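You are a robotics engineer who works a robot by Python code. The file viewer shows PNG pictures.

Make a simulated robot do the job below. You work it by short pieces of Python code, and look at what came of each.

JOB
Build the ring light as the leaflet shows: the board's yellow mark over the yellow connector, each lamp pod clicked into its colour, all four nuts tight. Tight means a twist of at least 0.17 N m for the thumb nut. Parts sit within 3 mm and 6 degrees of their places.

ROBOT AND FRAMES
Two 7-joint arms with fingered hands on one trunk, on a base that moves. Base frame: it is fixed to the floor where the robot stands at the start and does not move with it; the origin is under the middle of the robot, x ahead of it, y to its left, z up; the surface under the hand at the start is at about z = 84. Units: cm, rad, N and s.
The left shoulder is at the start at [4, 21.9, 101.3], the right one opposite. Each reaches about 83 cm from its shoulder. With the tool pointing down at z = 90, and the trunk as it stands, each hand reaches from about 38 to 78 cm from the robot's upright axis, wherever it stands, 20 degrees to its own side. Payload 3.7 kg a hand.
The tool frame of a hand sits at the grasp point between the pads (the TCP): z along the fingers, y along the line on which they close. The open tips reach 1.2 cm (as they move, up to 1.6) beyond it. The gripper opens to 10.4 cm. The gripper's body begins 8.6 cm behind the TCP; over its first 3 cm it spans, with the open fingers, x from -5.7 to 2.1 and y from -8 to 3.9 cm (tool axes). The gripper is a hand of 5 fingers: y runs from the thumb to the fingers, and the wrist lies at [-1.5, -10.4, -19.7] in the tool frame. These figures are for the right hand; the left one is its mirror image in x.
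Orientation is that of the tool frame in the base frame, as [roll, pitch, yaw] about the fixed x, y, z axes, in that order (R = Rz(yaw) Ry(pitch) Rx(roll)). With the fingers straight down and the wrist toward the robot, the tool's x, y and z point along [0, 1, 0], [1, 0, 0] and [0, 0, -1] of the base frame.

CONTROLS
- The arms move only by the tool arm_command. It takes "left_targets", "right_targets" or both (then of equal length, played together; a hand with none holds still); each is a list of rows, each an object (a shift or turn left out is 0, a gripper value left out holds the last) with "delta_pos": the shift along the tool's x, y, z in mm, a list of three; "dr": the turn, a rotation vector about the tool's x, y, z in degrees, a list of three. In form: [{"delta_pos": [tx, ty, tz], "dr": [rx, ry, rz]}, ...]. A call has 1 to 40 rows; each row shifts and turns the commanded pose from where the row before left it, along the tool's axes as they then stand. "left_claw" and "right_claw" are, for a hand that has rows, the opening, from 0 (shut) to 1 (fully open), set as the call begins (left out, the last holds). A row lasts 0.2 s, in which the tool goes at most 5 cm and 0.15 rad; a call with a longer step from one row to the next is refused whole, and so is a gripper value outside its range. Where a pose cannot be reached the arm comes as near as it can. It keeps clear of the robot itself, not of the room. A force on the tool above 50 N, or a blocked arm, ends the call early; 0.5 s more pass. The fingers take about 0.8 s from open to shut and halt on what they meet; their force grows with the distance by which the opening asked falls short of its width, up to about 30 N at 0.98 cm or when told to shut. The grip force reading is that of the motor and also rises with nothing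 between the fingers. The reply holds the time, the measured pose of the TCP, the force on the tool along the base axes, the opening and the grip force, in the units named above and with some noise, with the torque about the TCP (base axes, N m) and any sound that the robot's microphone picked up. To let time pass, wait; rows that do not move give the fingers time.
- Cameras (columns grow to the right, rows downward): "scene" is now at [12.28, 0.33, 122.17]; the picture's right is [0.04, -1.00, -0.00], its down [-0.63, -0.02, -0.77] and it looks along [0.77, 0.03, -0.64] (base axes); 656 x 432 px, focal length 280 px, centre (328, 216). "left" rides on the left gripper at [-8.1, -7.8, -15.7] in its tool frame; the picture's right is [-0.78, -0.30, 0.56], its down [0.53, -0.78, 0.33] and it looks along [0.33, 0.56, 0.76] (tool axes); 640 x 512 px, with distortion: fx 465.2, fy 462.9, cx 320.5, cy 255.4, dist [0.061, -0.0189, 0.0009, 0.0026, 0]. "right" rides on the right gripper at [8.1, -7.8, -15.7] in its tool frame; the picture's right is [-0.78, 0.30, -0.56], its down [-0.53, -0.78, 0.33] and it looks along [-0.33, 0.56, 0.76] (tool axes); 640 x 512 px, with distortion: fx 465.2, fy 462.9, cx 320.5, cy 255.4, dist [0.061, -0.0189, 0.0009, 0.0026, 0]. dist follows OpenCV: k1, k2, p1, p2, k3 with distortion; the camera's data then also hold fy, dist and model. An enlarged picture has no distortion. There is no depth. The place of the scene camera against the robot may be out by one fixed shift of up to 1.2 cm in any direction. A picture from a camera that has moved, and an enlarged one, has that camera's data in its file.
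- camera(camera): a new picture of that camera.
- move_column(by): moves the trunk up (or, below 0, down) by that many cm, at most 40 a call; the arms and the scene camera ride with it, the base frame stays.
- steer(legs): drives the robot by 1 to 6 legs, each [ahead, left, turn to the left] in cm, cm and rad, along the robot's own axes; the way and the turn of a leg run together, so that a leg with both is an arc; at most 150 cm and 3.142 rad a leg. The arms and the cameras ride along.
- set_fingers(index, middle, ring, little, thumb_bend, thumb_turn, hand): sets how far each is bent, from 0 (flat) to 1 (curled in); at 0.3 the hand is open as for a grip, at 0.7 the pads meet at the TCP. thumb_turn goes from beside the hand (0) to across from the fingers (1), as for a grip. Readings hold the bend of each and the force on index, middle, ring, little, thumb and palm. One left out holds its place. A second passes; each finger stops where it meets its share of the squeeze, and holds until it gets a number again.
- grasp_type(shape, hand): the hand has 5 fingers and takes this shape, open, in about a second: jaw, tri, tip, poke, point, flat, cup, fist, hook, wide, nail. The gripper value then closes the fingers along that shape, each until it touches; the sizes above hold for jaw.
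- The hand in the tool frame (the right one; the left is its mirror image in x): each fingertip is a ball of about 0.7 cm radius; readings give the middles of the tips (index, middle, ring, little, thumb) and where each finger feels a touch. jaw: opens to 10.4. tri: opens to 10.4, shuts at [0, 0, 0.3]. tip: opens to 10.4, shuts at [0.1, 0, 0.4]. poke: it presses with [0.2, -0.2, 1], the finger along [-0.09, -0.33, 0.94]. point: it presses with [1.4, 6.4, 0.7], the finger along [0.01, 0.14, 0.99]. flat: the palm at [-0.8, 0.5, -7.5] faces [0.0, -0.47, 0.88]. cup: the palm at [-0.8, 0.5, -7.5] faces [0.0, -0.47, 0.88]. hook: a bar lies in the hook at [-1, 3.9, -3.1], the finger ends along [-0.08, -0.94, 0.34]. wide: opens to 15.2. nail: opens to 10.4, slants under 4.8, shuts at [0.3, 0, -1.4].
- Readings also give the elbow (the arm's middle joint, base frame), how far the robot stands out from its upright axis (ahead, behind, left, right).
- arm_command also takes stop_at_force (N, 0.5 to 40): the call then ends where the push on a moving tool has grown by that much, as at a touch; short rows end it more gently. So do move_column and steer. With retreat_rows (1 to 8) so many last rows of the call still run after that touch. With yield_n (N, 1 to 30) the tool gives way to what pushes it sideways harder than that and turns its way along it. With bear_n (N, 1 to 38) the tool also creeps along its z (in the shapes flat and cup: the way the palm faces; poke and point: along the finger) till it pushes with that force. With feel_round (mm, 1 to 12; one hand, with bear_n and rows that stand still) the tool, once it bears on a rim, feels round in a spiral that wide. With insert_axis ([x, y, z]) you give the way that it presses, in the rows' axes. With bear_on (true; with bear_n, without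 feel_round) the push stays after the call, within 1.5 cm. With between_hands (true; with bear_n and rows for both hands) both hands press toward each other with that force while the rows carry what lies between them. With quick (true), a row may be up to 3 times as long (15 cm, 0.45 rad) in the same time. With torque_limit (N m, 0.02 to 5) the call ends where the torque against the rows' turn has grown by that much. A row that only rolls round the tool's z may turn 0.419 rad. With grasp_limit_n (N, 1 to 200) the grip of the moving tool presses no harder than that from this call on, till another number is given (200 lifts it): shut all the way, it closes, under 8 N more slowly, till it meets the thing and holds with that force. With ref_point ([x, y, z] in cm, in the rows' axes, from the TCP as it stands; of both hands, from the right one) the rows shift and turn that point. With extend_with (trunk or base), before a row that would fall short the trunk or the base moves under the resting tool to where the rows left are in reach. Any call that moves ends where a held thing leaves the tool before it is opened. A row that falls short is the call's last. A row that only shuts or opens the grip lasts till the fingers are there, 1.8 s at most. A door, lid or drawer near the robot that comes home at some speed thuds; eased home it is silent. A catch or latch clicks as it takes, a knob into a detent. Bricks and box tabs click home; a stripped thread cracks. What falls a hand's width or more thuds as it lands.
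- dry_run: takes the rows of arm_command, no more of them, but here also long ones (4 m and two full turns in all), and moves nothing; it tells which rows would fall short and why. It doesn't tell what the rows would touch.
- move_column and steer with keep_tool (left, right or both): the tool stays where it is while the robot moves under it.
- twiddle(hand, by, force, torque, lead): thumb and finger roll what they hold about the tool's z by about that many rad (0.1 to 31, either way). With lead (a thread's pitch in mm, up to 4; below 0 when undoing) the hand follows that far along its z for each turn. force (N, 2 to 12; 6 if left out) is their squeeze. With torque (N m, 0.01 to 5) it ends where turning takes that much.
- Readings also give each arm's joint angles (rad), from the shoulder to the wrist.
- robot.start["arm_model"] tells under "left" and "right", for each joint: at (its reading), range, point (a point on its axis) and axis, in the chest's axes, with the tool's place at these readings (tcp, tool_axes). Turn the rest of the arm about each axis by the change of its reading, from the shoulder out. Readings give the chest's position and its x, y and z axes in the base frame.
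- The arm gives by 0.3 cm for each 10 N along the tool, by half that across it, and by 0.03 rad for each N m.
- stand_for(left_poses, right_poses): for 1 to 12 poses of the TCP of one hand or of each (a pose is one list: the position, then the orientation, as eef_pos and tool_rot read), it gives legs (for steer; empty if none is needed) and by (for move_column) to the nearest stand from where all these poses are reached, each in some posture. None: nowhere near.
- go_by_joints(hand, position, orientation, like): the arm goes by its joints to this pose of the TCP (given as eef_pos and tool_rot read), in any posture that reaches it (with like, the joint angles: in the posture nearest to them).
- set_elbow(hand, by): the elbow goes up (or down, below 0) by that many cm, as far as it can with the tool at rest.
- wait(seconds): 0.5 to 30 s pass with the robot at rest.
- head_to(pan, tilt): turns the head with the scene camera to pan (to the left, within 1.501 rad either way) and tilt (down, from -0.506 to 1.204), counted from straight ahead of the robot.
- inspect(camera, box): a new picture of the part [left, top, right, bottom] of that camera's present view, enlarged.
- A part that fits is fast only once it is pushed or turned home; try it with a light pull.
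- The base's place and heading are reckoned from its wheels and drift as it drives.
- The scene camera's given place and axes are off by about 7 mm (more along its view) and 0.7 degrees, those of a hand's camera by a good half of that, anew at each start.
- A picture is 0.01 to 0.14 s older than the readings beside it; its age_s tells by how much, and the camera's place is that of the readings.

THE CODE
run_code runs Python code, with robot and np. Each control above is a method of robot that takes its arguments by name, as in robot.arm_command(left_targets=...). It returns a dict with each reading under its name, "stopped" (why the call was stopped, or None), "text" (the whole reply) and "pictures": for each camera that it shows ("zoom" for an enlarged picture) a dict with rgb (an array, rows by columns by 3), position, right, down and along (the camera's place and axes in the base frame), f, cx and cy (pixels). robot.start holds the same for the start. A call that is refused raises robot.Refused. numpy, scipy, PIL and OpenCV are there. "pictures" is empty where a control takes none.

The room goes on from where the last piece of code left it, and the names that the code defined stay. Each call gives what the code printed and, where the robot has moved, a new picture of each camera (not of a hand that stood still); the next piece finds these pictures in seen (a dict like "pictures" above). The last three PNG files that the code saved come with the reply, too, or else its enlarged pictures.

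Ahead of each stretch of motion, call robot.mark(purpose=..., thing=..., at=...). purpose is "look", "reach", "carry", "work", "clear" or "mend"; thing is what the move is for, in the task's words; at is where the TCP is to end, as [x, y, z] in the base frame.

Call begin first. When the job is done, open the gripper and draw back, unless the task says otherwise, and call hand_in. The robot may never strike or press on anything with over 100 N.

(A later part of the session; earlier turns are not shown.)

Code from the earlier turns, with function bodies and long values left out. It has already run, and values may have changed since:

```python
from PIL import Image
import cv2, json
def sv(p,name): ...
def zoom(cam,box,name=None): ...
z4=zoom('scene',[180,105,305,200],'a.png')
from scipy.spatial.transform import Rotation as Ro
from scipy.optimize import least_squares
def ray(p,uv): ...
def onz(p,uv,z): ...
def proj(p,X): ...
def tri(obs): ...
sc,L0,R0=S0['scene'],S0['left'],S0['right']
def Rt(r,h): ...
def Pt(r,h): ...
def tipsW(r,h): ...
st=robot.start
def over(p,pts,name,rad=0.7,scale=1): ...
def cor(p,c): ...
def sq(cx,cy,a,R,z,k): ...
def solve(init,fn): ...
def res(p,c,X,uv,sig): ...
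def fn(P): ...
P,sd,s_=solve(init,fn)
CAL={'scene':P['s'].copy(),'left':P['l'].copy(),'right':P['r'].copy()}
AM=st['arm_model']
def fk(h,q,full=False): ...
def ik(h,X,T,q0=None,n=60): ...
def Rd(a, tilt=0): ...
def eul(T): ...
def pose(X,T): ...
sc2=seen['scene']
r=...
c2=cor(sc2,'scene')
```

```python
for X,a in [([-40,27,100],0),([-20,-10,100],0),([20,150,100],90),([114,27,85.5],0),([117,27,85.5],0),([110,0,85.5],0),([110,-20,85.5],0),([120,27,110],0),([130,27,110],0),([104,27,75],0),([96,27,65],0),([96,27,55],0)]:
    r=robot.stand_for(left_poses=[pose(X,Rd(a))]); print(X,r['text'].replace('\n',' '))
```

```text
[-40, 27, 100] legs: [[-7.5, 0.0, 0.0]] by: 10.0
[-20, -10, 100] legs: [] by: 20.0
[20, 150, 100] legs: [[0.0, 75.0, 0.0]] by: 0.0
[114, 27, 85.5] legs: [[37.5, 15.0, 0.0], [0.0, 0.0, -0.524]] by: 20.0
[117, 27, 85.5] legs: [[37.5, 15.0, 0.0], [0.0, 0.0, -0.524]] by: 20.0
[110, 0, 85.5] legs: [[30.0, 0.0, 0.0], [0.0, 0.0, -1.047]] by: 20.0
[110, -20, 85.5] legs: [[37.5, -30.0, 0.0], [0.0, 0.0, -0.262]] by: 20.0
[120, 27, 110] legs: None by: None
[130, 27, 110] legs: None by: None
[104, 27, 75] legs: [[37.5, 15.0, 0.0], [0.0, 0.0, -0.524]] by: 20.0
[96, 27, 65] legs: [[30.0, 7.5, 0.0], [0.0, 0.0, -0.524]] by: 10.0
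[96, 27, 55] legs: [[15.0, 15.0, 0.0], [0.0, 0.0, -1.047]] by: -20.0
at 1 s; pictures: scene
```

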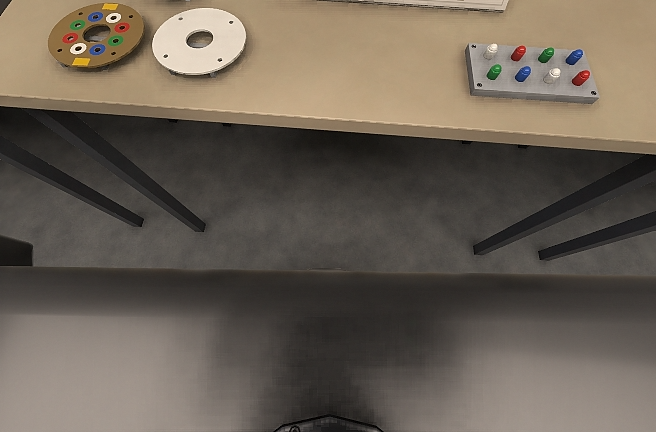

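```python
from scipy.spatial.transform import Slerp
G={'r':r}
LOG=[]
def upd(r):
    if 'left_eef_pos' in r: G['r']=r
    return r
def cur(h): return Pt(G['r'],h),Rt(G['r'],h)
def head(T): return np.degrees(np.arctan2(T[1,1],T[0,1]))
def show(h,r=None):
    r=r or G['r']; X,T=Pt(r,h),Rt(r,h)
    print('t',r['time'],h,np.round(X,2),'hd %.1f'%head(T),'z-ax',np.round(T[:,2],3),'F',r[h+'_wrist_force'],'M',r[h+'_ft_torque'],'gap',r[h+'_finger_gap'],'ff',r[h+'_finger forces'],'stop',r['stopped'])
    ex=[l for l in r['text'].split('\n') if not l.startswith(('left_','right_','time','trunk','robot x','stands','chest','head p'))]
    if ex: print('   ',ex)
def path(X0,T0,wps,v=20.,w=0.65,acc=45.,blend=4.):
    # wps: (X,T[,vmax[,blend]]); returns poses sampled each 0.2 s
    Xs=[np.array(X0,float)]+[np.array(a[0],float) for a in wps]; Ts=[T0]+[a[1] for a in wps]
    vs=[a[2] if len(a)>2 and a[2] else v for a in wps]; bl=[a[3] if len(a)>3 else blend for a in wps]
    sl=Slerp(np.arange(len(Ts)),Ro.from_matrix(np.array(Ts)))
    n=len(wps); Ls=[max(np.linalg.norm(Xs[i+1]-Xs[i]),1e-6) for i in range(n)]
    fr=[(0,0)]+[(min(0.5,bl[i]/Ls[i]),min(0.5,bl[i]/Ls[i+1])) for i in range(n-1)]+[(0,0)]
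    lin=lambda s:(lambda i:Xs[i]+(Xs[i+1]-Xs[i])*(s-i))(min(int(s),n-1))
    S=np.linspace(0,n,120*n+1); Pp=[]
    for s in S:
        k=int(round(s)); a,b=fr[k]
        if 0<k<n and a>0 and k-a<s<k+b:
            u=(s-k+a)/a*0.5 if s<k else 0.5+(s-k)/b*0.5
            Pp.append((1-u)**2*lin(k-a)+2*u*(1-u)*Xs[k]+u*u*lin(k+b))
        else: Pp.append(lin(s))
    Pp=np.array(Pp); Rr=sl(S)
    dl=np.linalg.norm(np.diff(Pp,axis=0),axis=1); da=(Rr[:-1].inv()*Rr[1:]).magnitude()
    ds=np.maximum(np.maximum(dl,da*v/w),1e-9)
    vm=np.array([min(v,vs[min(int(s),n-1)]*d/max(l,1e-9)) for s,d,l in zip(S[:-1],ds,dl)])
    V=np.r_[0,np.minimum(vm[:-1],vm[1:]),0]
    for i in range(len(ds)): V[i+1]=min(V[i+1],np.sqrt(V[i]**2+2*acc*ds[i]))
    for i in range(len(ds))[::-1]: V[i]=min(V[i],np.sqrt(V[i+1]**2+2*acc*ds[i]))
    t=np.r_[0,np.cumsum(2*ds/np.maximum(V[:-1]+V[1:],1e-9))]
    N=max(1,int(np.ceil(t[-1]/0.2))); ts=np.linspace(0,t[-1],N+1)[1:]
    ss=np.clip(np.interp(ts,t,S),0,n)
    return [(np.array([np.interp(s,S,Pp[:,j]) for j in range(3)]),sl(s).as_matrix()) for s in ss]
def torows(X,T,ps):
    rows=[]
    for X1,T1 in ps:
        rows.append({'delta_pos':[round(float(a),3) for a in T.T@(X1-X)*10],'dr':[round(float(a),4) for a in np.degrees(Ro.from_matrix(T.T@T1).as_rotvec())]}); X,T=X1,T1
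    return rows
ZR={'delta_pos':[0,0,0],'dr':[0,0,0]}
def plan(h,wps,**k):
    X,T=cur(h); return torows(X,T,path(X,T,wps,**k))
def dry(h,wps,**k):
    rows=plan(h,wps,**k); t=robot.dry_run(**{h+'_targets':rows[:40]})['text']; print(len(rows),'rows:',t)
def go(h,wps,claw=None,hold=0,v=20.,w=0.65,blend=4.,quiet=False,**kw):
    rows=plan(h,wps,v=v,w=w,blend=blend)+[ZR]*hold
    for i in range(0,len(rows),40):
        a={h+'_targets':rows[i:i+40]}
        if claw is not None: a[h+'_claw']=float(claw)
        r=upd(robot.arm_command(**a,**kw))
        if r['stopped']: break
    if not quiet or r['stopped']: show(h)
    return r
def go2(wl,wr,lc=None,rc=None,v=20.,dl=0,dr=0,**kw):
    a=[ZR]*dl+plan('left',wl,v=v); b=[ZR]*dr+plan('right',wr,v=v); n=max(len(a),len(b)); a+=[ZR]*(n-len(a)); b+=[ZR]*(n-len(b))
    for i in range(0,n,40):
        k=dict(left_targets=a[i:i+40],right_targets=b[i:i+40])
        if lc is not None: k['left_claw']=float(lc)
        if rc is not None: k['right_claw']=float(rc)
        r=upd(robot.arm_command(**k,**kw))
        if r['stopped']: break
    show('left');show('right'); return r
def still(h,n,claw=None,quiet=False,**kw):
    a={h+'_targets':[ZR]*n}
    if claw is not None: a[h+'_claw']=float(claw)
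    r=upd(robot.arm_command(**a,**kw))
    if not quiet: show(h)
    return r
def mark(p,t,X): robot.mark(purpose=p,thing=t,at=[round(float(a),1) for a in X])
def cam(c): return robot.camera(camera=c)['pictures'][c]
mark('reach','base',[62.7,-42.6,127])
upd(robot.move_column(by=13))
upd(robot.head_to(pan=0.0,tilt=0.85))
t0=G['r']['time']
r=upd(robot.steer(legs=[[21,-14,0]]))
print(t0); print(r['text'])
```

```text
4.7
time: 7.1
left_eef_pos: [70.64, 4.32, 116.7]
left_tool_rot: [-3.139, -0.002, 1.57]
left_wrist_force: [0.1, 0.2, -0.7]
left_ft_torque: [0.0, 0.01, 0.01]
left_finger_gap: 10.36
left_grip_force: 0.1
left_shape: jaw
left_bend: [0.3, 0.3, 0.3, 0.3, 0.3, 0.97]
left_finger forces: [0.0, 0.0, 0.1, 0.0, 0.0, 0.0]
left_fingertips: [[-0.61, 5.78, 0.29], [1.1, 5.89, 0.4], [2.73, 5.9, -0.02], [4.32, 5.74, -1.88], [0.01, -5.85, 0.2]]
left_joint angles: [1.569, 0.595, -0.764, 1.759, 1.079, -2.014, 0.831]
left_elbow: [51.36, 24.7, 115.63]
right_eef_pos: [62.1, -42.71, 126.7]
right_tool_rot: [-3.14, -0.001, 1.57]
right_wrist_force: [0.1, -0.1, 0.3]
right_ft_torque: [0.0, 0.0, 0.01]
right_finger_gap: 10.39
right_grip_force: 0.1
right_shape: jaw
right_bend: [0.3, 0.3, 0.3, 0.3, 0.3, 0.97]
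right_finger forces: [0.0, 0.0, 0.1, 0.0, 0.1, 0.0]
right_fingertips: [[0.61, 5.76, 0.29], [-1.12, 5.87, 0.39], [-2.79, 5.95, 0.04], [-4.29, 5.79, -1.88], [0.06, -5.89, 0.16]]
right_joint angles: [2.026, 0.932, -0.984, 1.712, -1.63, 2.014, -2.409]
right_elbow: [42.12, -60.17, 124.12]
trunk travel left (down, up): [-38.0, 9.2]
robot x, y, heading: [20.64, -14.02, -0.002]
stands out: [57.8, 35.6, 46.3, 54.2]
chest position: [20.79, -14.07, 114.3]
chest axes: [[1.0, -0.0017, -0.0023], [0.0017, 1.0, 0.0007], [0.0023, -0.0008, 1.0]]
head pan, tilt: [0.0, 0.848]
at 7 s; pictures: scene, right, left
```

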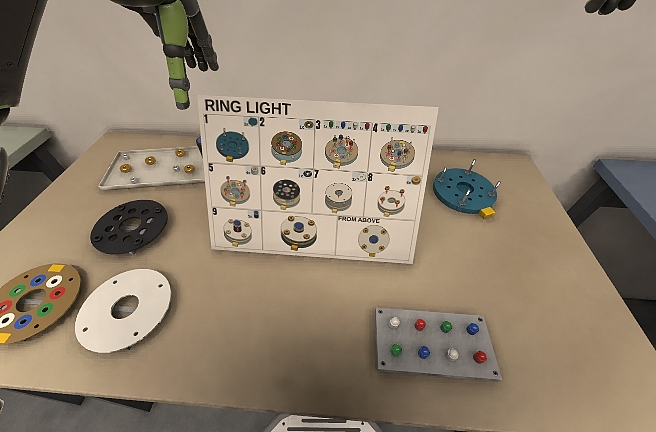

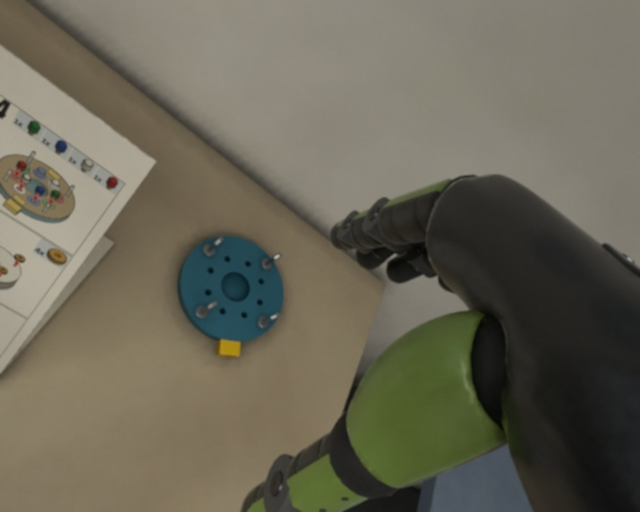

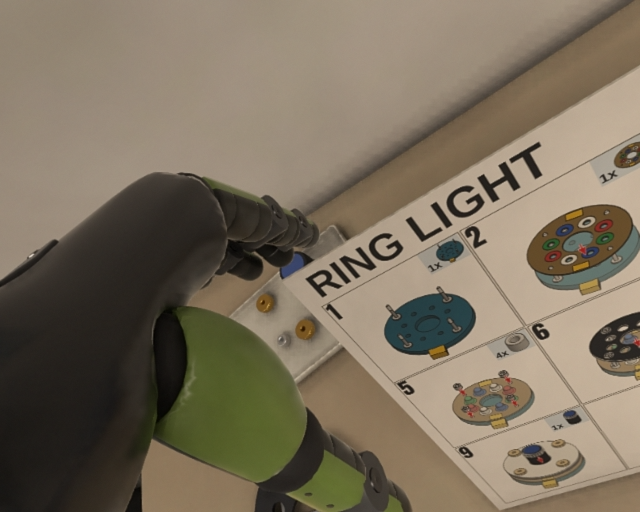

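```python
S1=dict(seen)
b1=zoom('scene',[420,150,520,222],'a.png')
b2=zoom('right',[165,225,300,365],'b.png')
t1=zoom('scene',[95,125,215,200],'c.png')
```

```text
at 7 s; pictures: a.png, b.png, c.png
```

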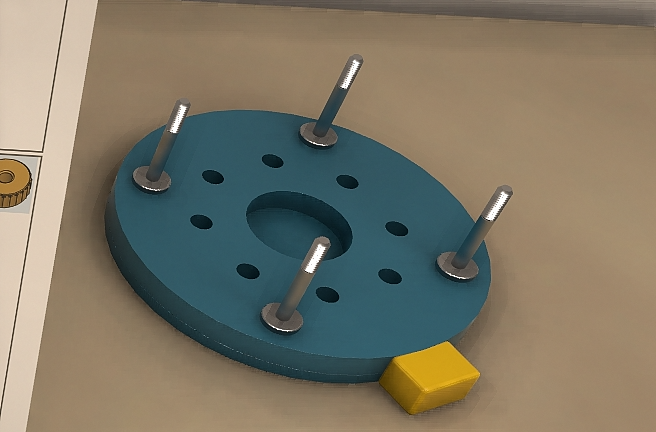

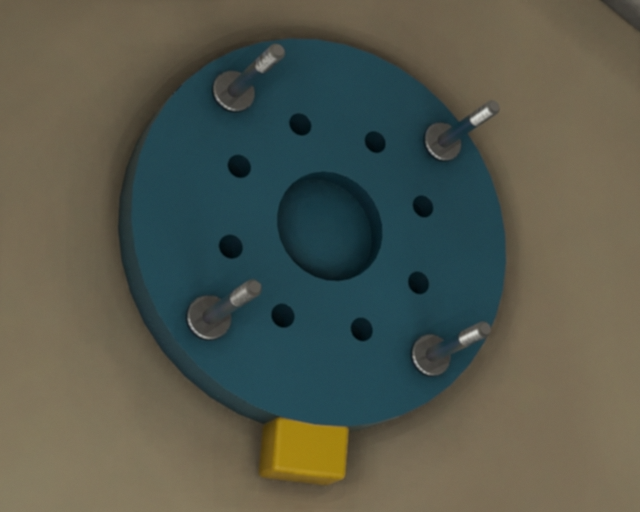

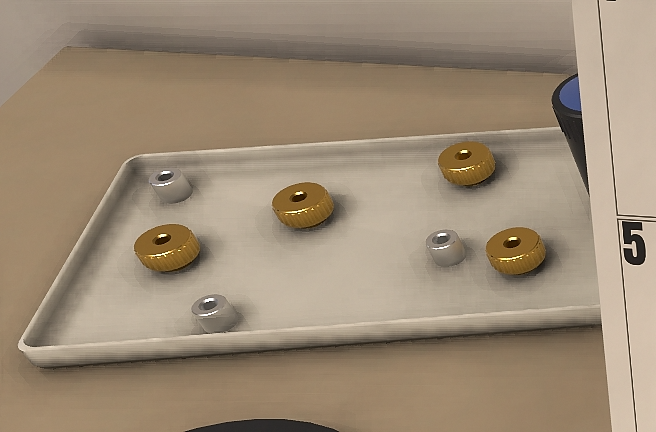

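```python
from scipy.ndimage import map_coordinates, gaussian_filter
def img(p,s=0.8):
    if '_f' not in p: p['_f']=gaussian_filter(p['rgb'].astype(np.float32),(s,s,0))
    return p['_f']
def samp(p,uv):
    I=img(p); return np.stack([map_coordinates(I[...,c],[uv[...,1]-0.5,uv[...,0]-0.5],order=1,mode='nearest') for c in range(3)],-1)
def edge_at(p,U,N,sr):
    t=np.arange(-sr,sr+.01,0.25); A=U[:,None]+N[:,None]*t[None,:,None]
    g=np.linalg.norm(np.gradient(samp(p,A),axis=1),axis=2)*4
    i=g.argmax(1); tt=[]
    for gg,k in zip(g,i):
        lo=k
        while lo>0 and gg[lo-1]>0.6*gg[k]: lo-=1
        hi=k
        while hi<len(t)-1 and gg[hi+1]>0.6*gg[k]: hi+=1
        ww=gg[lo:hi+1]-0.6*gg[k]+1e-9; tt.append((t[lo:hi+1]*ww).sum()/ww.sum())
    E=U+N*np.array(tt)[:,None]; H,W=p['rgb'].shape[:2]
    ok=(i>0)&(i<len(t)-1)&(E[:,0]>3)&(E[:,0]<W-3)&(E[:,1]>3)&(E[:,1]<H-3)
    return E,g.max(1),ok
def circ(C,R,a,n=(0,0,1)):
    n=np.array(n,float); n/=np.linalg.norm(n); e1=np.cross([0,1,0],n); e1/=np.linalg.norm(e1); e2=np.cross(n,e1)
    return np.array(C,float)+R*(np.cos(a)[:,None]*e1+np.sin(a)[:,None]*e2)
def cedges(p,c,C,R,sr=6,arc=(0,360),m=48,gmin=2,n=(0,0,1)):
    q=cor(p,c); a=np.radians(np.linspace(arc[0],arc[1],m,endpoint=False))
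    U=proj(q,circ(C,R,a,n)); U2=proj(q,circ(C,R,a+1e-3,n)); D=U2-U; D/=np.linalg.norm(D,axis=1)[:,None]; N=np.stack([D[:,1],-D[:,0]],1)
    E,g,ok=edge_at(p,U,N,sr); return E[ok&(g>gmin)]
def rays(q,E):
    E=np.atleast_2d(np.array(E,float)); fx=q['f']; fy=q.get('fy',fx)
    if q.get('dist') is not None:
        K=np.array([[fx,0,q['cx']],[0,fy,q['cy']],[0,0,1.]]); xy=cv2.undistortPoints(E[:,None].copy(),K,np.array(q['dist'],float))[:,0]
    else: xy=np.stack([(E[:,0]-q['cx'])/fx,(E[:,1]-q['cy'])/fy],1)
    return q['along']+xy[:,:1]*q['right']+xy[:,1:]*q['down']
def cres(p,c,C,R,E,sig,n=(0,0,1)):
    if len(E)==0: return np.zeros(0)
    q=cor(p,c); D=rays(q,E); n=np.array(n,float); n/=np.linalg.norm(n); o=q['position']
    X=o+D*(((np.array(C)-o)@n)/(D@n))[:,None]
    e=(np.linalg.norm(X-C,axis=1)-R)/sig
    return np.sign(e)*np.sqrt(2*np.log1p(e*e/2))
def blob(p,uv,rad,m=24):
    c=np.array(uv,float)
    for it in range(3):
        a=np.linspace(0,2*np.pi,m,endpoint=False); N=np.stack([np.cos(a),np.sin(a)],1)
        E,g,ok=edge_at(p,c+N*rad,N,rad*0.6); E=E[ok]
        if len(E)<8: break
        (x,y),(w,h),an=cv2.fitEllipse(E.astype(np.float32)); c=np.array([x,y])
    return c
def draw(p,c,name,circles=(),pts=(),E=(),scale=1.5):
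    q=cor(p,c); im=cv2.resize(p['rgb'],None,fx=scale,fy=scale,interpolation=cv2.INTER_CUBIC)
    f=lambda u:(int((u[0]*scale-.5)*16),int((u[1]*scale-.5)*16))
    for cc in circles:
        U=proj(q,circ(cc[0],cc[1],np.linspace(0,2*np.pi,60),*cc[2:])); cv2.polylines(im,[np.array([f(u) for u in U],np.int32)],False,(255,0,255),1,cv2.LINE_AA,4)
    for X in pts: cv2.circle(im,f(proj(q,X)[0]),40,(0,255,255),1,cv2.LINE_AA,4)
    for u in E: cv2.circle(im,f(u),16,(0,255,0),-1,cv2.LINE_AA,4)
    Image.fromarray(im).save(name)
h1=[blob(b1,u,9) for u in [(396,228),(347,181),(272,160),(212,176),(201,221),(248,271),(327,294),(389,276)]]
h2=[blob(b2,u,11) for u in [(418,282),(422.5,206),(374.5,141),(300,124),(238.5,165.5),(230.5,245.5),(282.5,315),(361,328.5)]]
def pol(B,R,a,z): return np.array([B[0]+R*np.cos(B[2]+np.radians(a)),B[1]+R*np.sin(B[2]+np.radians(a)),z])
def fnb(P,cs='scene',cr='right'):
    B=P['B'];o=[]
    for k in range(8):
        X=pol(B,P['Rp'],112.5+45*k,P['z']); o+=[res(b1,cs,X,h1[k],.03),res(b2,cr,X,h2[k],.03)]
    for k,(a,t,a2,t2) in enumerate([((458,264),(506,189),(432,354),(484,329)),((318,133),(357,58),(444,141),(493,107)),((151,177),(184,103),(235,90),(277,52)),((282,316),(323,240),(210,316),(253,288))]):
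        X=pol(B,P['Rb'],45+90*k,P['zc']); Y=pol(B,P['Rb'],45+90*k,P['zt'])
        o+=[res(b1,cs,X,a,.06),res(b2,cr,X,a2,.06),res(b1,cs,Y,t,.06),res(b2,cr,Y,t2,.06)]
    return o
def fn(P): return fnb(P,P['s'],P['r'])+[(P['s']-CAL['scene'])/[.3,.3,.2,.004,.004,.004],(P['r']-CAL['right'])/[.2,.2,.2,.003,.003,.003]]
PB,sd,s_=solve(dict(B=[83.5,-49,np.radians(200)],Rp=3.8,Rb=6.2,z=85.8,zc=86.,zt=90.,s=CAL['scene'],r=CAL['right']),fn)
for k in PB: print(k,np.round(PB[k],3),np.round(sd[k],3))
print(s_.cost,np.degrees(PB['B'][2]))
C=np.r_[PB['B'][:2],PB['z']]
draw(b1,PB['s'],'a.png',[(C,7.3),(C,2.0),(C-[0,0,1.4],7.3),(C-[0,0,1.0],2.0)]); draw(b2,PB['r'],'b.png',[(C,7.3),(C,2.0),(C-[0,0,1.4],7.3),(C-[0,0,1.0],2.0)])
```

```text
B [ 50.912 -30.592   2.973] [0.211 0.185 0.014]
Rp 0.476 0.017
Rb 0.642 0.026
z 135.023 0.262
zc 135.08 0.262
zt 135.622 0.25
s [ 11.251 -13.866   1.151   0.016   0.019  -0.023] [0.182 0.183 0.162 0.004 0.004 0.004]
r [-7.205  2.784 -3.447 -0.002 -0.012 -0.001] [0.169 0.166 0.166 0.003 0.003 0.003]
3392.2681615637703 170.32527391310452
at 7 s; pictures: a.png, b.png
```

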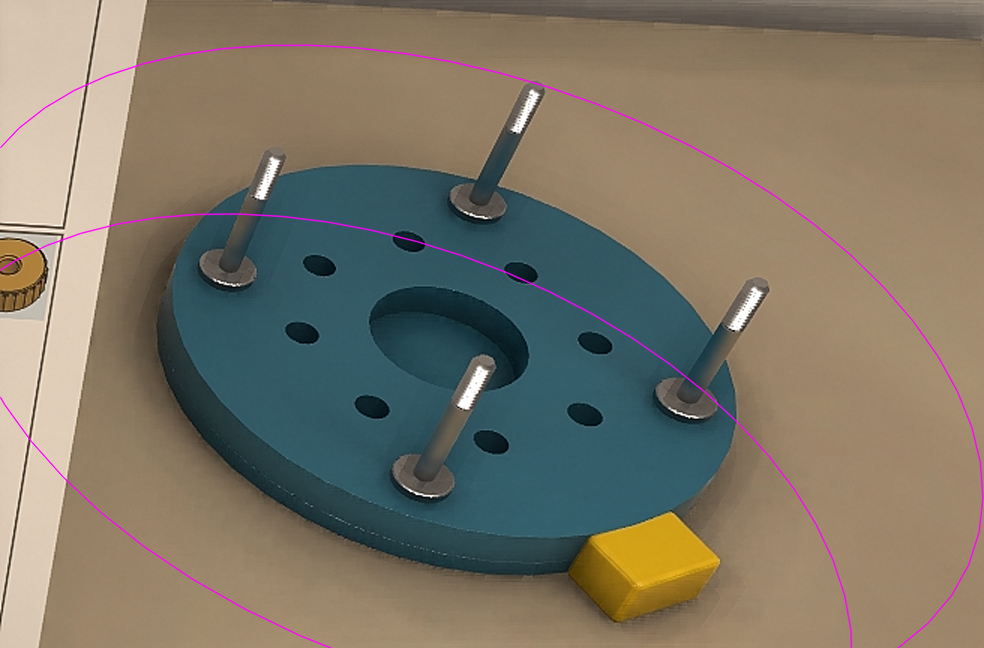

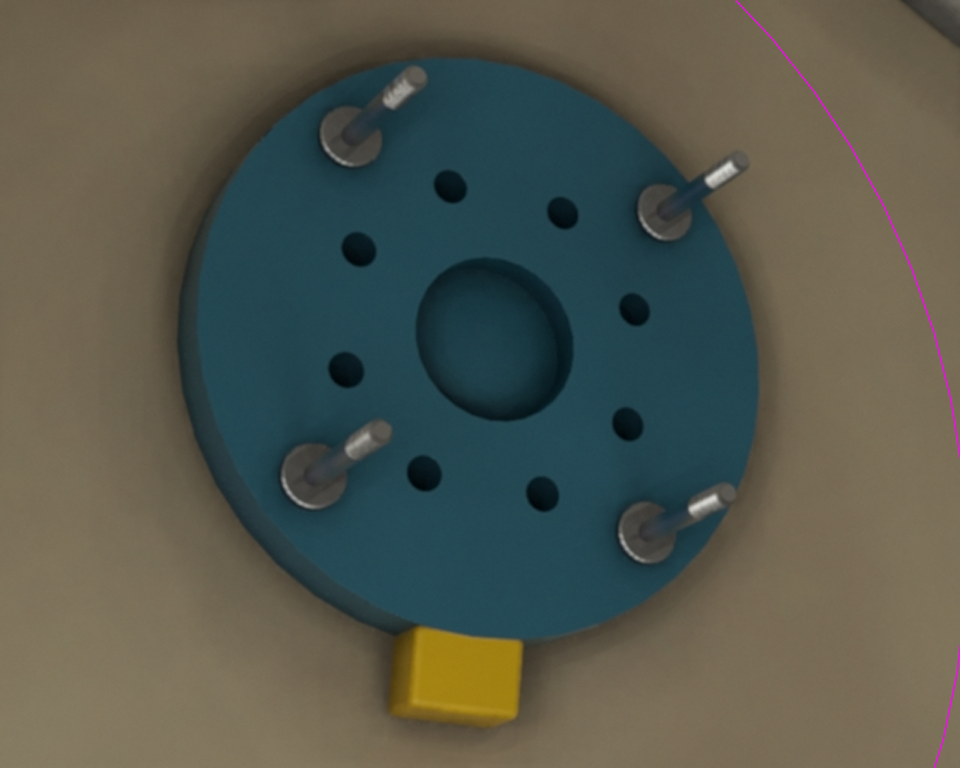

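```python
def res(p,c,X,uv,sig):
    q=cor(p,c); d=np.linalg.norm(np.array(X)-q['position'])
    return (proj(q,X)[0]-np.array(uv))*d/q['f']/sig
def fnb(P,cs='scene',cr='right'):
    B=P['B'];o=[]
    for k in range(8):
        X=pol(B,P['Rp'],67.5+45*k,P['z']); o+=[res(b1,cs,X,h1[k],.03),res(b2,cr,X,h2[k],.03)]
    for k,(a,t,a2,t2) in enumerate([((458,264),(506,189),(432,354),(484,329)),((318,133),(357,58),(444,141),(493,107)),((151,177),(184,103),(235,90),(277,52)),((282,316),(323,240),(210,316),(253,288))]):
        X=pol(B,P['Rb'],45+90*k,P['zc']); Y=pol(B,P['Rb'],45+90*k,P['zt'])
        o+=[res(b1,cs,X,a,.06),res(b2,cr,X,a2,.06),res(b1,cs,Y,t,.06),res(b2,cr,Y,t2,.06)]
    return o
def fn(P): return fnb(P,P['s'],P['r'])+[(P['s']-CAL['scene'])/[.3,.3,.2,.004,.004,.004],(P['r']-CAL['right'])/[.2,.2,.2,.003,.003,.003]]
PB,sd,s_=solve(dict(B=[83.5,-49,np.radians(200)],Rp=3.8,Rb=6.2,z=85.8,zc=86.,zt=90.,s=CAL['scene'],r=CAL['right']),fn)
for k in PB: print(k,np.round(PB[k],3),np.round(sd[k],3))
print(s_.cost,np.degrees(PB['B'][2]))
C=np.r_[PB['B'][:2],PB['z']]
draw(b1,PB['s'],'a.png',[(C,7.3),(C,2.0),(C-[0,0,1.4],7.3),(C-[0,0,1.0],2.0)]); draw(b2,PB['r'],'b.png',[(C,7.3),(C,2.0),(C-[0,0,1.4],7.3),(C-[0,0,1.0],2.0)])
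```

```text
B [ 82.968 -48.741   3.502] [0.523 0.353 0.003]
Rp 4.069 0.052
Rb 6.15 0.08
z 86.217 0.724
zc 86.53 0.72
zt 90.607 0.67
s [-0.129  0.181 -1.153 -0.004  0.005 -0.015] [0.256 0.265 0.174 0.002 0.002 0.003]
r [-0.11  -0.133 -0.129  0.001 -0.003 -0.   ] [0.193 0.181 0.178 0.003 0.003 0.002]
3.352801251689949 200.6611998657478
at 7 s; pictures: a.png, b.png
```

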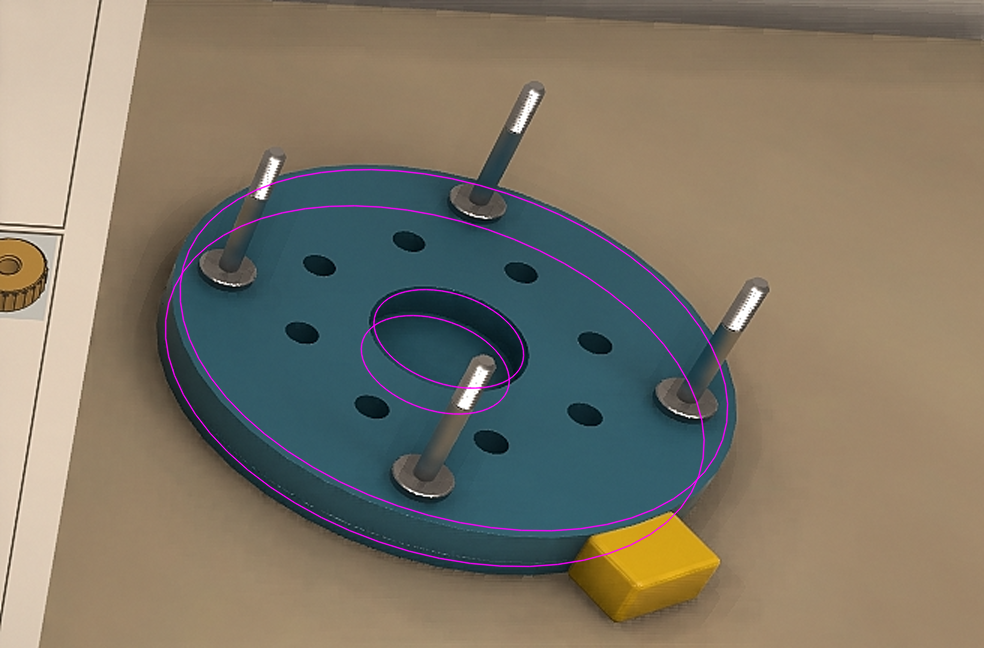

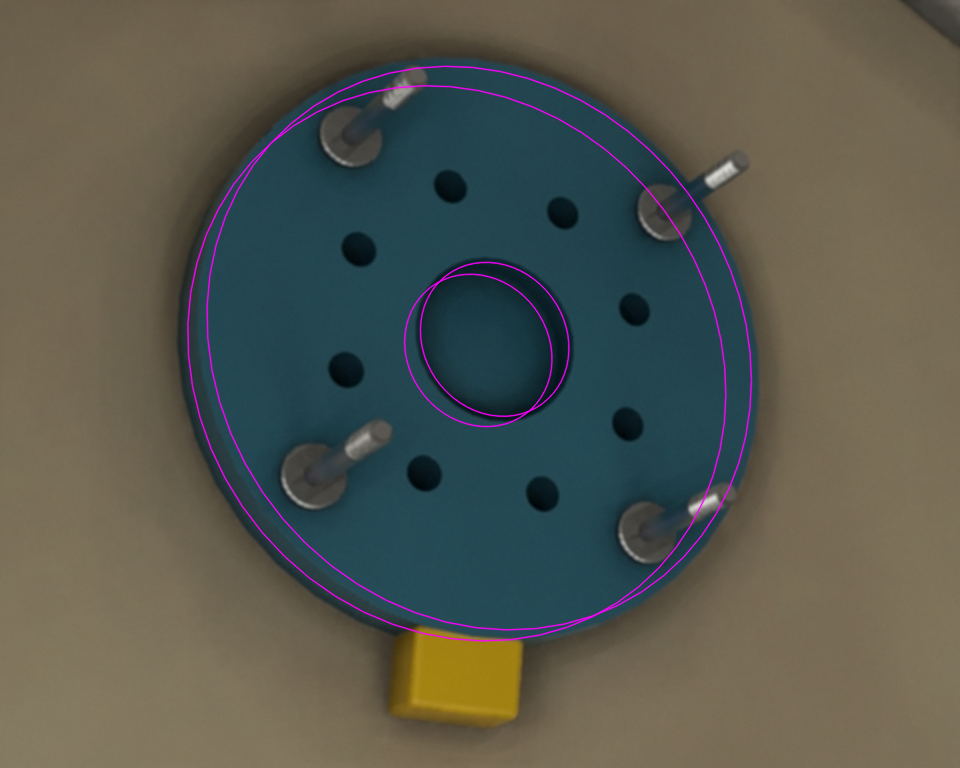

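```python
u=np.array([np.cos(np.radians(20.6)),np.sin(np.radians(20.6)),0])
Xg=np.r_[PB['B'][:2],0]+4.8*u
wp=[(np.array([76,-48,113.]),Rd(14)),(Xg+[0,0,94],Rd(20.6))]
dry('right',wp+[(Xg+[0,0,85.5],Rd(20.6))])
mark('reach','base',Xg+[0,0,94])
r=go('right',wp,claw=0.68,blend=10)
print(r['right_fingertips'],r['right_elbow'],r['right_joint angles'])
```

```text
15 rows: right hand would fall short: row 9, 10, 11, 12 (row 9: joint 7 at its end (1 is at the shoulder); short by 3.4 cm and 0.017 rad; another posture of the arm reaches the last pose; with extend_with the robot looks for a place from which the rows are in reach)
right fingertips at the last pose, as now bent (base frame): [[92.7, -44.5, 85.5], [93.4, -46.0, 85.4], [94.0, -47.6, 85.8], [94.3, -49.1, 87.7], [81.9, -49.1, 85.6]]
t 10.6 right [ 79.51 -47.84 107.25] hd 15.9 z-ax [-0.001  0.001 -1.   ] F [0.0, -0.7, 1.2] M [0.0, -0.01, 0.04] gap 7.08 ff [0.0, 0.0, 0.0, 0.0, 0.0, 0.0] stop None
    ['right hand out of reach, approached as far as the arm can: row 9 (row 9: joint 7 at its end (1 is at the shoulder); short by 4.0 cm and 0.017 rad)', "right joints allow a turn about the tool's z of: [2.269, 0.0]"]
[[0.61, 4.19, 0.42], [-1.1, 4.23, 0.4], [-2.71, 4.33, -0.01], [-4.26, 4.52, -1.3], [0.06, -4.35, 0.26]] [42.86, -61.47, 119.36] [1.833, 0.99, -1.55, 1.381, -1.553, 1.19, -3.009]
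at 11 s; pictures: scene, right
```

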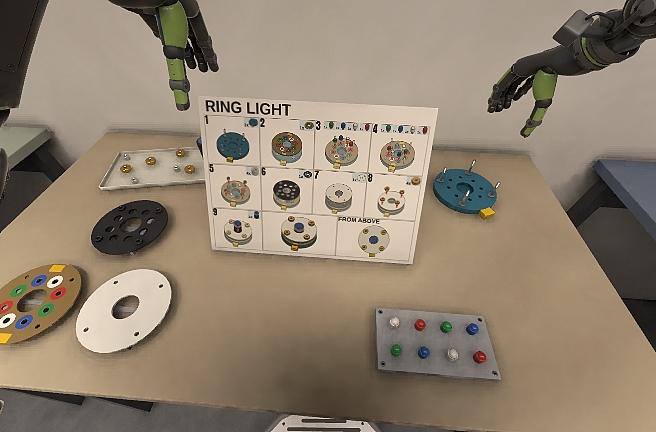

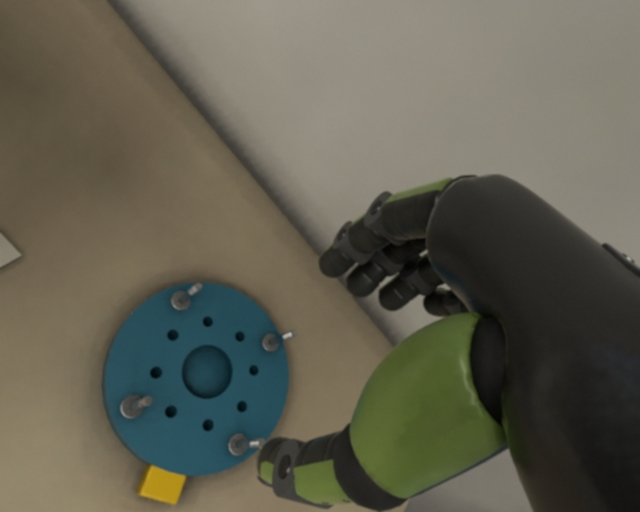

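```python
def chest(r=None):
    r=r or G['r']; return np.array(r['chest position']),np.array(r['chest axes']).T
def ikw(h,X,T,q0=None):
    c,A=chest(); q0=G['r'][h+'_joint angles'] if q0 is None else q0
    q,e,m,pts=ik(h,A.T@(np.array(X)-c),A.T@T,q0); return q,e,m,pts@A.T+c
def fkw(h,q):
    c,A=chest(); X,T,pts,ax=fk(h,q,True); return A@X+c,A@T,pts@A.T+c
b3=zoom('right',[95,270,305,510])
q0=np.array(G['r']['right_joint angles']); qf=q0+[0,0,0,0,np.pi,-2*q0[5],np.pi]
print(fkw('right',q0)[0],fkw('right',qf)[0])
q1,e,m,pts=ikw('right',Xg+[0,0,101],Rd(20.6),qf); print(q1,e,m,pts[3])
for s in np.linspace(0,1,11):
    X,T,pts=fkw('right',q0+(q1-q0)*s); print(np.round(X,1),'cam',np.round(X+T@[8.1,-7.8,-15.7],1),'elb',np.round(pts[3],1))
print(ikw('right',Xg+[0,0,85.5],Rd(20.6),q1)[:3])
print('wall',[onz(cor(S1['scene'],'scene'),u,84.3) for u in [(107,130),(440,149),(530,153)]])
```

```text
[ 79.375 -47.714 107.471] [ 79.372 -47.707 107.479]
[ 1.556  0.72  -1.273  0.926  1.502 -1.156 -0.19 ] 5.454058142494019e-14 0.8507422360611618 [ 49.688 -55.389 114.658]
[ 79.4 -47.7 107.5] cam [ 69.6 -42.1 123.2] elb [ 43.  -61.3 119.4]
[ 81.7 -39.5 112.1] cam [ 72.3 -41.6 128.8] elb [ 43.8 -60.8 119.1]
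[ 84.2 -35.  119.6] cam [ 75.1 -44.7 133.6] elb [ 44.5 -60.3 118.8]
[ 87.2 -35.2 127.6] cam [ 77.9 -50.4 135.3] elb [ 45.3 -59.7 118.4]
[ 90.6 -39.9 133.1] cam [ 80.3 -56.2 132.8] elb [ 46.  -59.1 118. ]
[ 94.1 -47.1 134.2] cam [ 81.5 -59.8 126.9] elb [ 46.7 -58.5 117.5]
[ 96.6 -54.  130.3] cam [ 81.4 -59.6 119.9] elb [ 47.3 -57.9 117. ]
[ 97.5 -58.  122.4] cam [ 80.1 -55.9 114.4] elb [ 48.  -57.3 116.5]
[ 96.1 -57.9 113.2] cam [ 78.4 -50.4 112.3] elb [ 48.6 -56.7 115.9]
[ 92.6 -53.7 105.4] cam [ 77.3 -45.3 113.5] elb [ 49.1 -56.  115.3]
[ 87.5 -47.1 101. ] cam [ 77.3 -42.2 116.7] elb [ 49.7 -55.4 114.7]
(array([ 1.217,  0.684, -1.133,  0.891,  1.389, -0.928, -0.267]), np.float64(4.3496988461743945e-14), np.float64(0.8560228191707633))
wall [array([109.231,  55.802,  84.3  ]), array([101.709, -47.737,  84.3  ]), array([100.36 , -74.261,  84.3  ])]
at 11 s; pictures: 054_zoom.png
```

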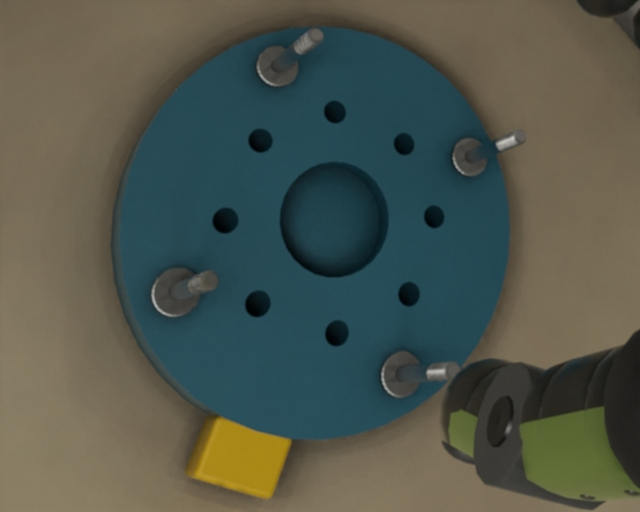

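```python
ft=np.array(G['r']['right_fingertips'])
for Xh in ([83,-49,103],[81,-49.5,102],[79,-50,102]):
  q1,e,m,pts=ikw('right',Xh,Rd(20.6),qf); print(Xh,q1)
  mx=0;dl=99
  for s in np.linspace(0,1,41):
    X,T,pts=fkw('right',q0+(q1-q0)*s); W=np.r_[X+ft@T.T,[X+T@[8.1,-7.8,-15.7]]]
    mx=max(mx,W[:,0].max()); dl=min(dl,np.linalg.norm(W-[76.7,-32.9,110.4],axis=1).min())
  print('max x',mx,'leaflet',dl)
```

```text
[83, -49, 103] [ 1.586  0.896 -1.3    1.171  1.531 -1.191 -0.103]
max x 97.43693504340919 leaflet 5.816848721622046
[81, -49.5, 102] [ 1.563  0.974 -1.308  1.285  1.532 -1.17  -0.064]
max x 96.14436965020039 leaflet 5.698050066479472
[79, -50, 102] [ 1.562  1.044 -1.314  1.381  1.539 -1.168 -0.034]
max x 94.85944830142499 leaflet 5.69140294660585
at 11 s; pictures: none, as the robot has not moved
```

```python
Xh=[83,-49,103]; q1,e,m,pts=ikw('right',Xh,Rd(20.6),qf)
mark('reach','base',Xh)
try:
    r=upd(robot.go_by_joints(hand='right',position=Xh,orientation=eul(Rd(20.6)),like=[float(a) for a in q1])); show('right'); print(r['right_joint angles'])
except robot.Refused as ex: print('refused',ex)
```

```text
t 16.0 right [ 82.93 -49.04 103.07] hd 20.6 z-ax [-0.001 -0.001 -1.   ] F [0.5, 0.5, 0.4] M [0.03, 0.02, -0.02] gap 7.08 ff [0.0, 0.0, 0.1, 0.1, 0.0, 0.1] stop None
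[1.534, 0.89, -1.197, 1.185, 1.475, -1.236, -0.098]
at 16 s; pictures: scene, right
```

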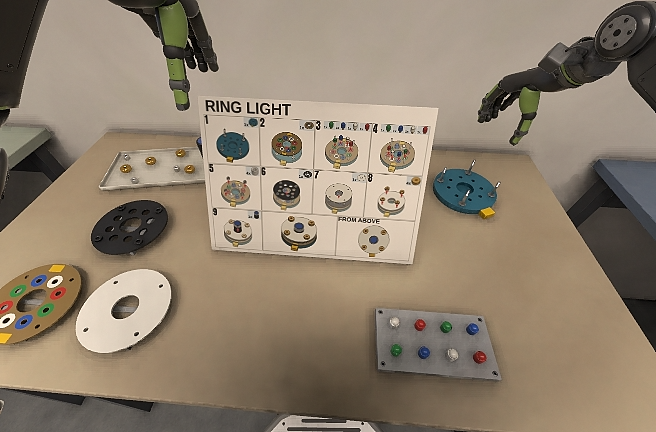

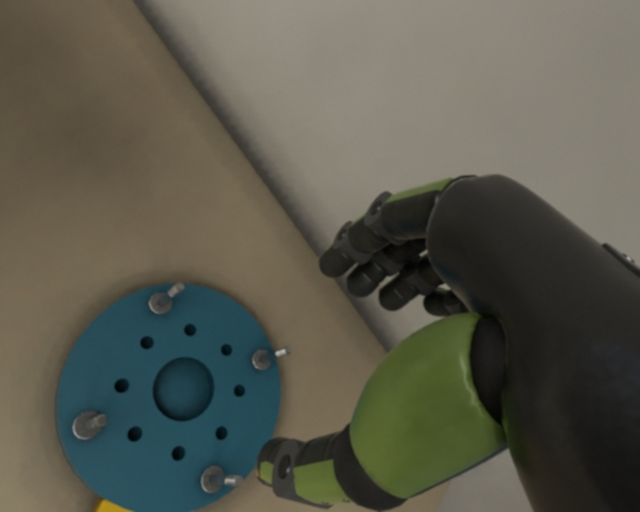

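```python
def zoomat(c,X,size,name=None):
    p=cam(c) ; q=cor(p,c); u=proj(q,X)[0]; d=(np.array(X)-q['position'])@q['along']; H,W=p['rgb'].shape[:2]
    hh=min(max(size/2*p['f']/d,H/12),H/2); ww=min(hh*W/H,W/2)
    if c!='scene': ww=min(ww,hh*1.1)
    u=np.array([np.clip(u[0],ww,W-ww),np.clip(u[1],hh,H-hh)])
    return zoom(c,[u[0]-ww,u[1]-hh,u[0]+ww,u[1]+hh],name)
def holec(p,c,C,R,sr=None,gmin=2):
    # image point of the centre of a flat circle near C
    q=cor(p,c); C=np.array(C,float); k=q['f']/np.linalg.norm(C-q['position'])
    for it in range(4):
        E=cedges(p,c,C,R,sr=(sr or max(2.5,R*k*(0.7 if it<2 else 0.3))),m=32,gmin=gmin)
        if len(E)<16: return None
        D=rays(q,E); X=q['position']+D*((C[2]-q['position'][2])/D[:,2])[:,None]
        s=least_squares(lambda a:np.linalg.norm(X[:,:2]-a[:2],axis=1)-a[2],[C[0],C[1],R],loss='cauchy',f_scale=0.02)
        C=np.r_[s.x[:2],C[2]]
    if np.median(np.abs(s.fun))>0.02 or abs(s.x[2]-R)>0.25*R: return None
    return proj(q,C)[0],s.x[2]
_go=go
def go(h,wps,check=True,**k):
    if check:
        rows=plan(h,wps,v=k.get('v',20.),w=k.get('w',0.65),blend=k.get('blend',4.))
        t=robot.dry_run(**{h+'_targets':rows[:40]})['text']
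        if 'fall short' in t.split('\n')[0] and 'no row' not in t.split('\n')[0].lower(): raise RuntimeError(t)
    return _go(h,wps,**k)
b4=zoom('right',[45,270,300,512])
BO=[]
for p in (b2,b3,b4):
    for k in range(8):
        a=holec(p,PB['r'],pol(PB['B'],PB['Rp'],22.5+45*k,PB['z']),0.38)
        if a: BO.append((p,'r',k,a[0])); rr=a[1]
        else: print('miss',k)
for k in range(8):
    a=holec(b1,PB['s'],pol(PB['B'],PB['Rp'],22.5+45*k,PB['z']),0.38)
    if a: BO.append((b1,'s',k,a[0]))
print(len(BO),rr)
def fnB(P):
    return [res(p,P[c],pol(P['B'],P['Rp'],22.5+45*k,P['z']),u,.03) for p,c,k,u in BO]+[(P['s']-CAL['scene'])/[.3,.3,.2,.004,.004,.004],(P['r']-CAL['right'])/[.2,.2,.2,.004,.004,.004]]
PB2,sd,s_=solve({k:PB[k] for k in ['B','Rp','z','s','r']},fnB)
for k in PB2: print(k,np.round(PB2[k],3),np.round(sd[k],3))
print(s_.cost)
Xg=np.r_[PB2['B'][:2],0]+4.8*np.array([np.cos(np.radians(20.6)),np.sin(np.radians(20.6)),0])
dry('right',[(Xg+[0,0,95],Rd(20.6)),(Xg+[0,0,89],Rd(20.6))])
```

```text
miss 6
miss 7
30 0.43813404481872353
B [ 84.015 -49.281   3.502] [0.156 0.164 0.003]
Rp 4.163 0.018
z 85.181 0.271
s [-0.351  0.19  -1.248 -0.005  0.005 -0.015] [0.211 0.225 0.178 0.003 0.002 0.003]
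r [ 0.222 -0.034  0.096  0.006 -0.002  0.001] [0.167 0.167 0.166 0.002 0.002 0.003]
28.41033356732247
7 rows: every row is in reach
right fingertips at the last pose, as now bent (base frame): [[92.3, -45.5, 88.6], [92.9, -47.1, 88.6], [93.6, -48.5, 88.9], [94.3, -49.9, 90.2], [84.6, -49.0, 88.6]]
at 16 s; pictures: scene, 057_zoom.png
```

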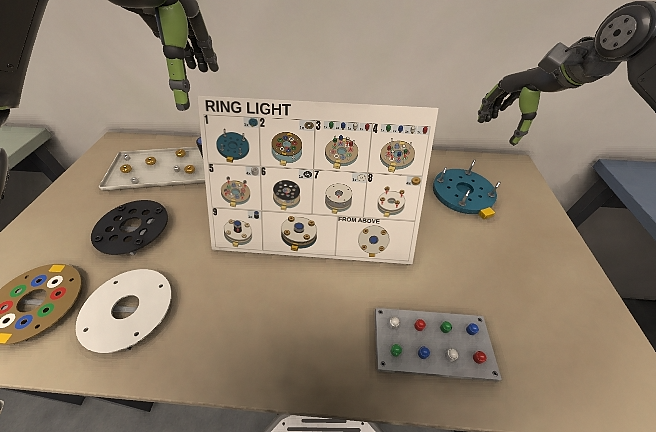

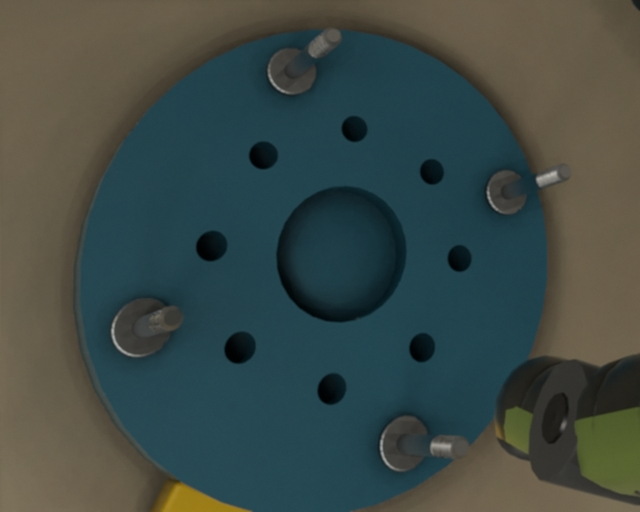

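```python
def go(h,wps,check=True,**k):
    if check:
        rows=plan(h,wps,v=k.get('v',20.),w=k.get('w',0.65),blend=k.get('blend',4.))
        t=robot.dry_run(**{h+'_targets':rows[:40]})['text']
        if 'every row is in reach' not in t: raise RuntimeError(t)
    return _go(h,wps,**k)
mark('reach','base',Xg+[0,0,89])
r=go('right',[(Xg+[0,0,95],Rd(20.6)),(Xg+[0,0,89],Rd(20.6),12)])
b5=zoom('right',[60,230,412,512],'a.png')
b6=zoom('scene',[420,140,530,222],'b.png')
print(tipsW(r,'right'))
```

```text
t 18.0 right [ 88.66 -47.44  89.  ] hd 20.6 z-ax [-0.001 -0.001 -1.   ] F [0.7, 0.0, 0.3] M [0.02, -0.01, 0.01] gap 7.08 ff [0.0, 0.0, 0.0, 0.1, 0.1, 0.0] stop None
    ["right joints allow a turn about the tool's z of: [1.745, -0.349]"]
[[ 92.366 -45.393  88.573]
 [ 93.006 -46.979  88.594]
 [ 93.667 -48.45   89.006]
 [ 94.42  -49.789  90.357]
 [ 84.568 -48.917  88.747]]
at 18 s; pictures: scene, right, a.png, b.png
```

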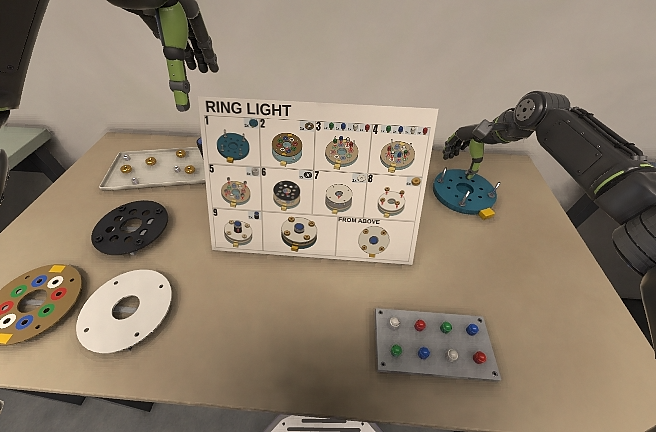

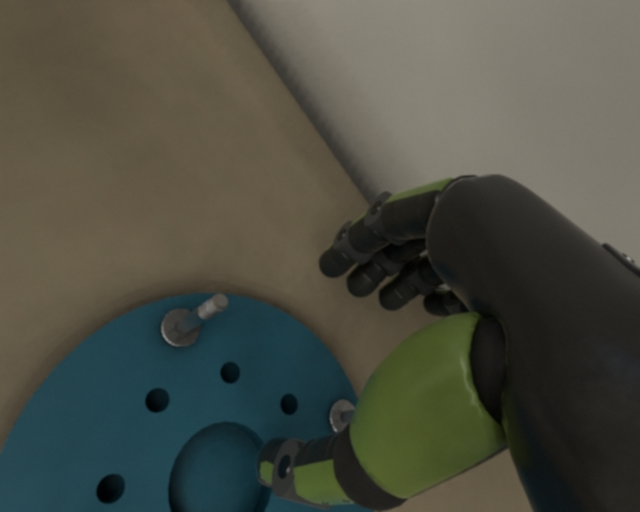

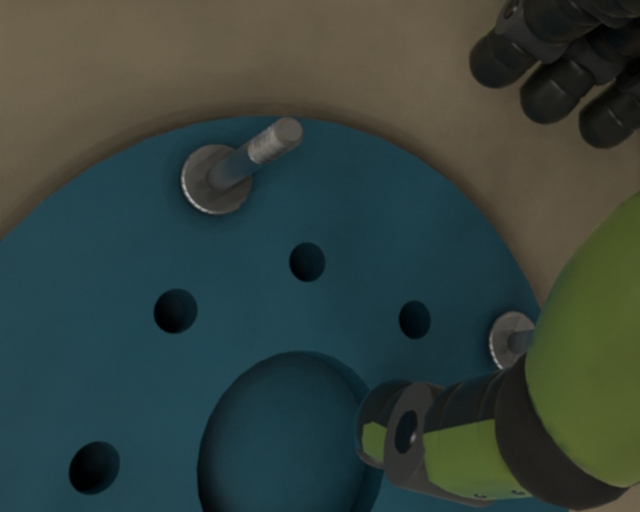

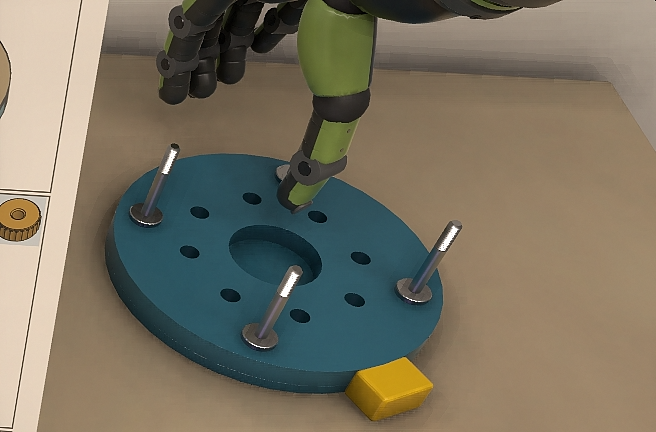

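```python
for p,c in ((b5,'r'),(b6,'s')):
  for k in range(8):
    a=holec(p,PB2[c],pol(PB2['B'],PB2['Rp'],22.5+45*k,PB2['z']),0.42)
    if a: BO.append((p,c,k,a[0]))
    else: print('miss',c,k)
PB2,sd,s_=solve(PB2,fnB)
for k in PB2: print(k,np.round(PB2[k],3),np.round(sd[k],3))
print(s_.cost)
for nm,p in zip('123456',(b1,b2,b3,b4,b5,b6)):
    print(nm,np.mean([res(p,PB2[c],pol(PB2['B'],PB2['Rp'],22.5+45*k,PB2['z']),u,1) for pp,c,k,u in BO if pp is p],0))
C=np.r_[PB2['B'][:2],PB2['z']]; tw=tipsW(G['r'],'right')
land=[(np.r_[t[:2],C[2]],0.7) for t in tw]
draw(b5,PB2['r'],'a.png',[(C,7.6),(C,2.15)]+land,pts=tw); draw(b6,PB2['s'],'b.png',[(C,7.6),(C,2.15),(C-[0,0,1.4],7.6)]+land,pts=tw)
print([np.linalg.norm(t[:2]-C[:2]) for t in tw])
```

```text
miss r 0
miss r 1
miss r 2
miss r 7
B [ 84.019 -48.313   3.503] [0.116 0.106 0.003]
Rp 4.11 0.011
z 85.665 0.209
s [-0.683 -0.104 -0.994 -0.004  0.001 -0.016] [0.192 0.203 0.169 0.002 0.002 0.002]
r [-0.02  -1.004  0.174  0.001 -0.008  0.002] [0.132 0.12  0.146 0.001 0.001 0.003]
65.06146356749758
1 [-0.002  0.005]
2 [ 0.013 -0.021]
3 [-0.014  0.076]
4 [-0.026 -0.049]
5 [ 0.041 -0.041]
6 [ 0.002 -0.005]
[np.float64(8.842727235745654), np.float64(9.08525338869179), np.float64(9.649236103268395), np.float64(10.504996567407934), np.float64(0.8161195760966106)]
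at 18 s; pictures: a.png, b.png
```

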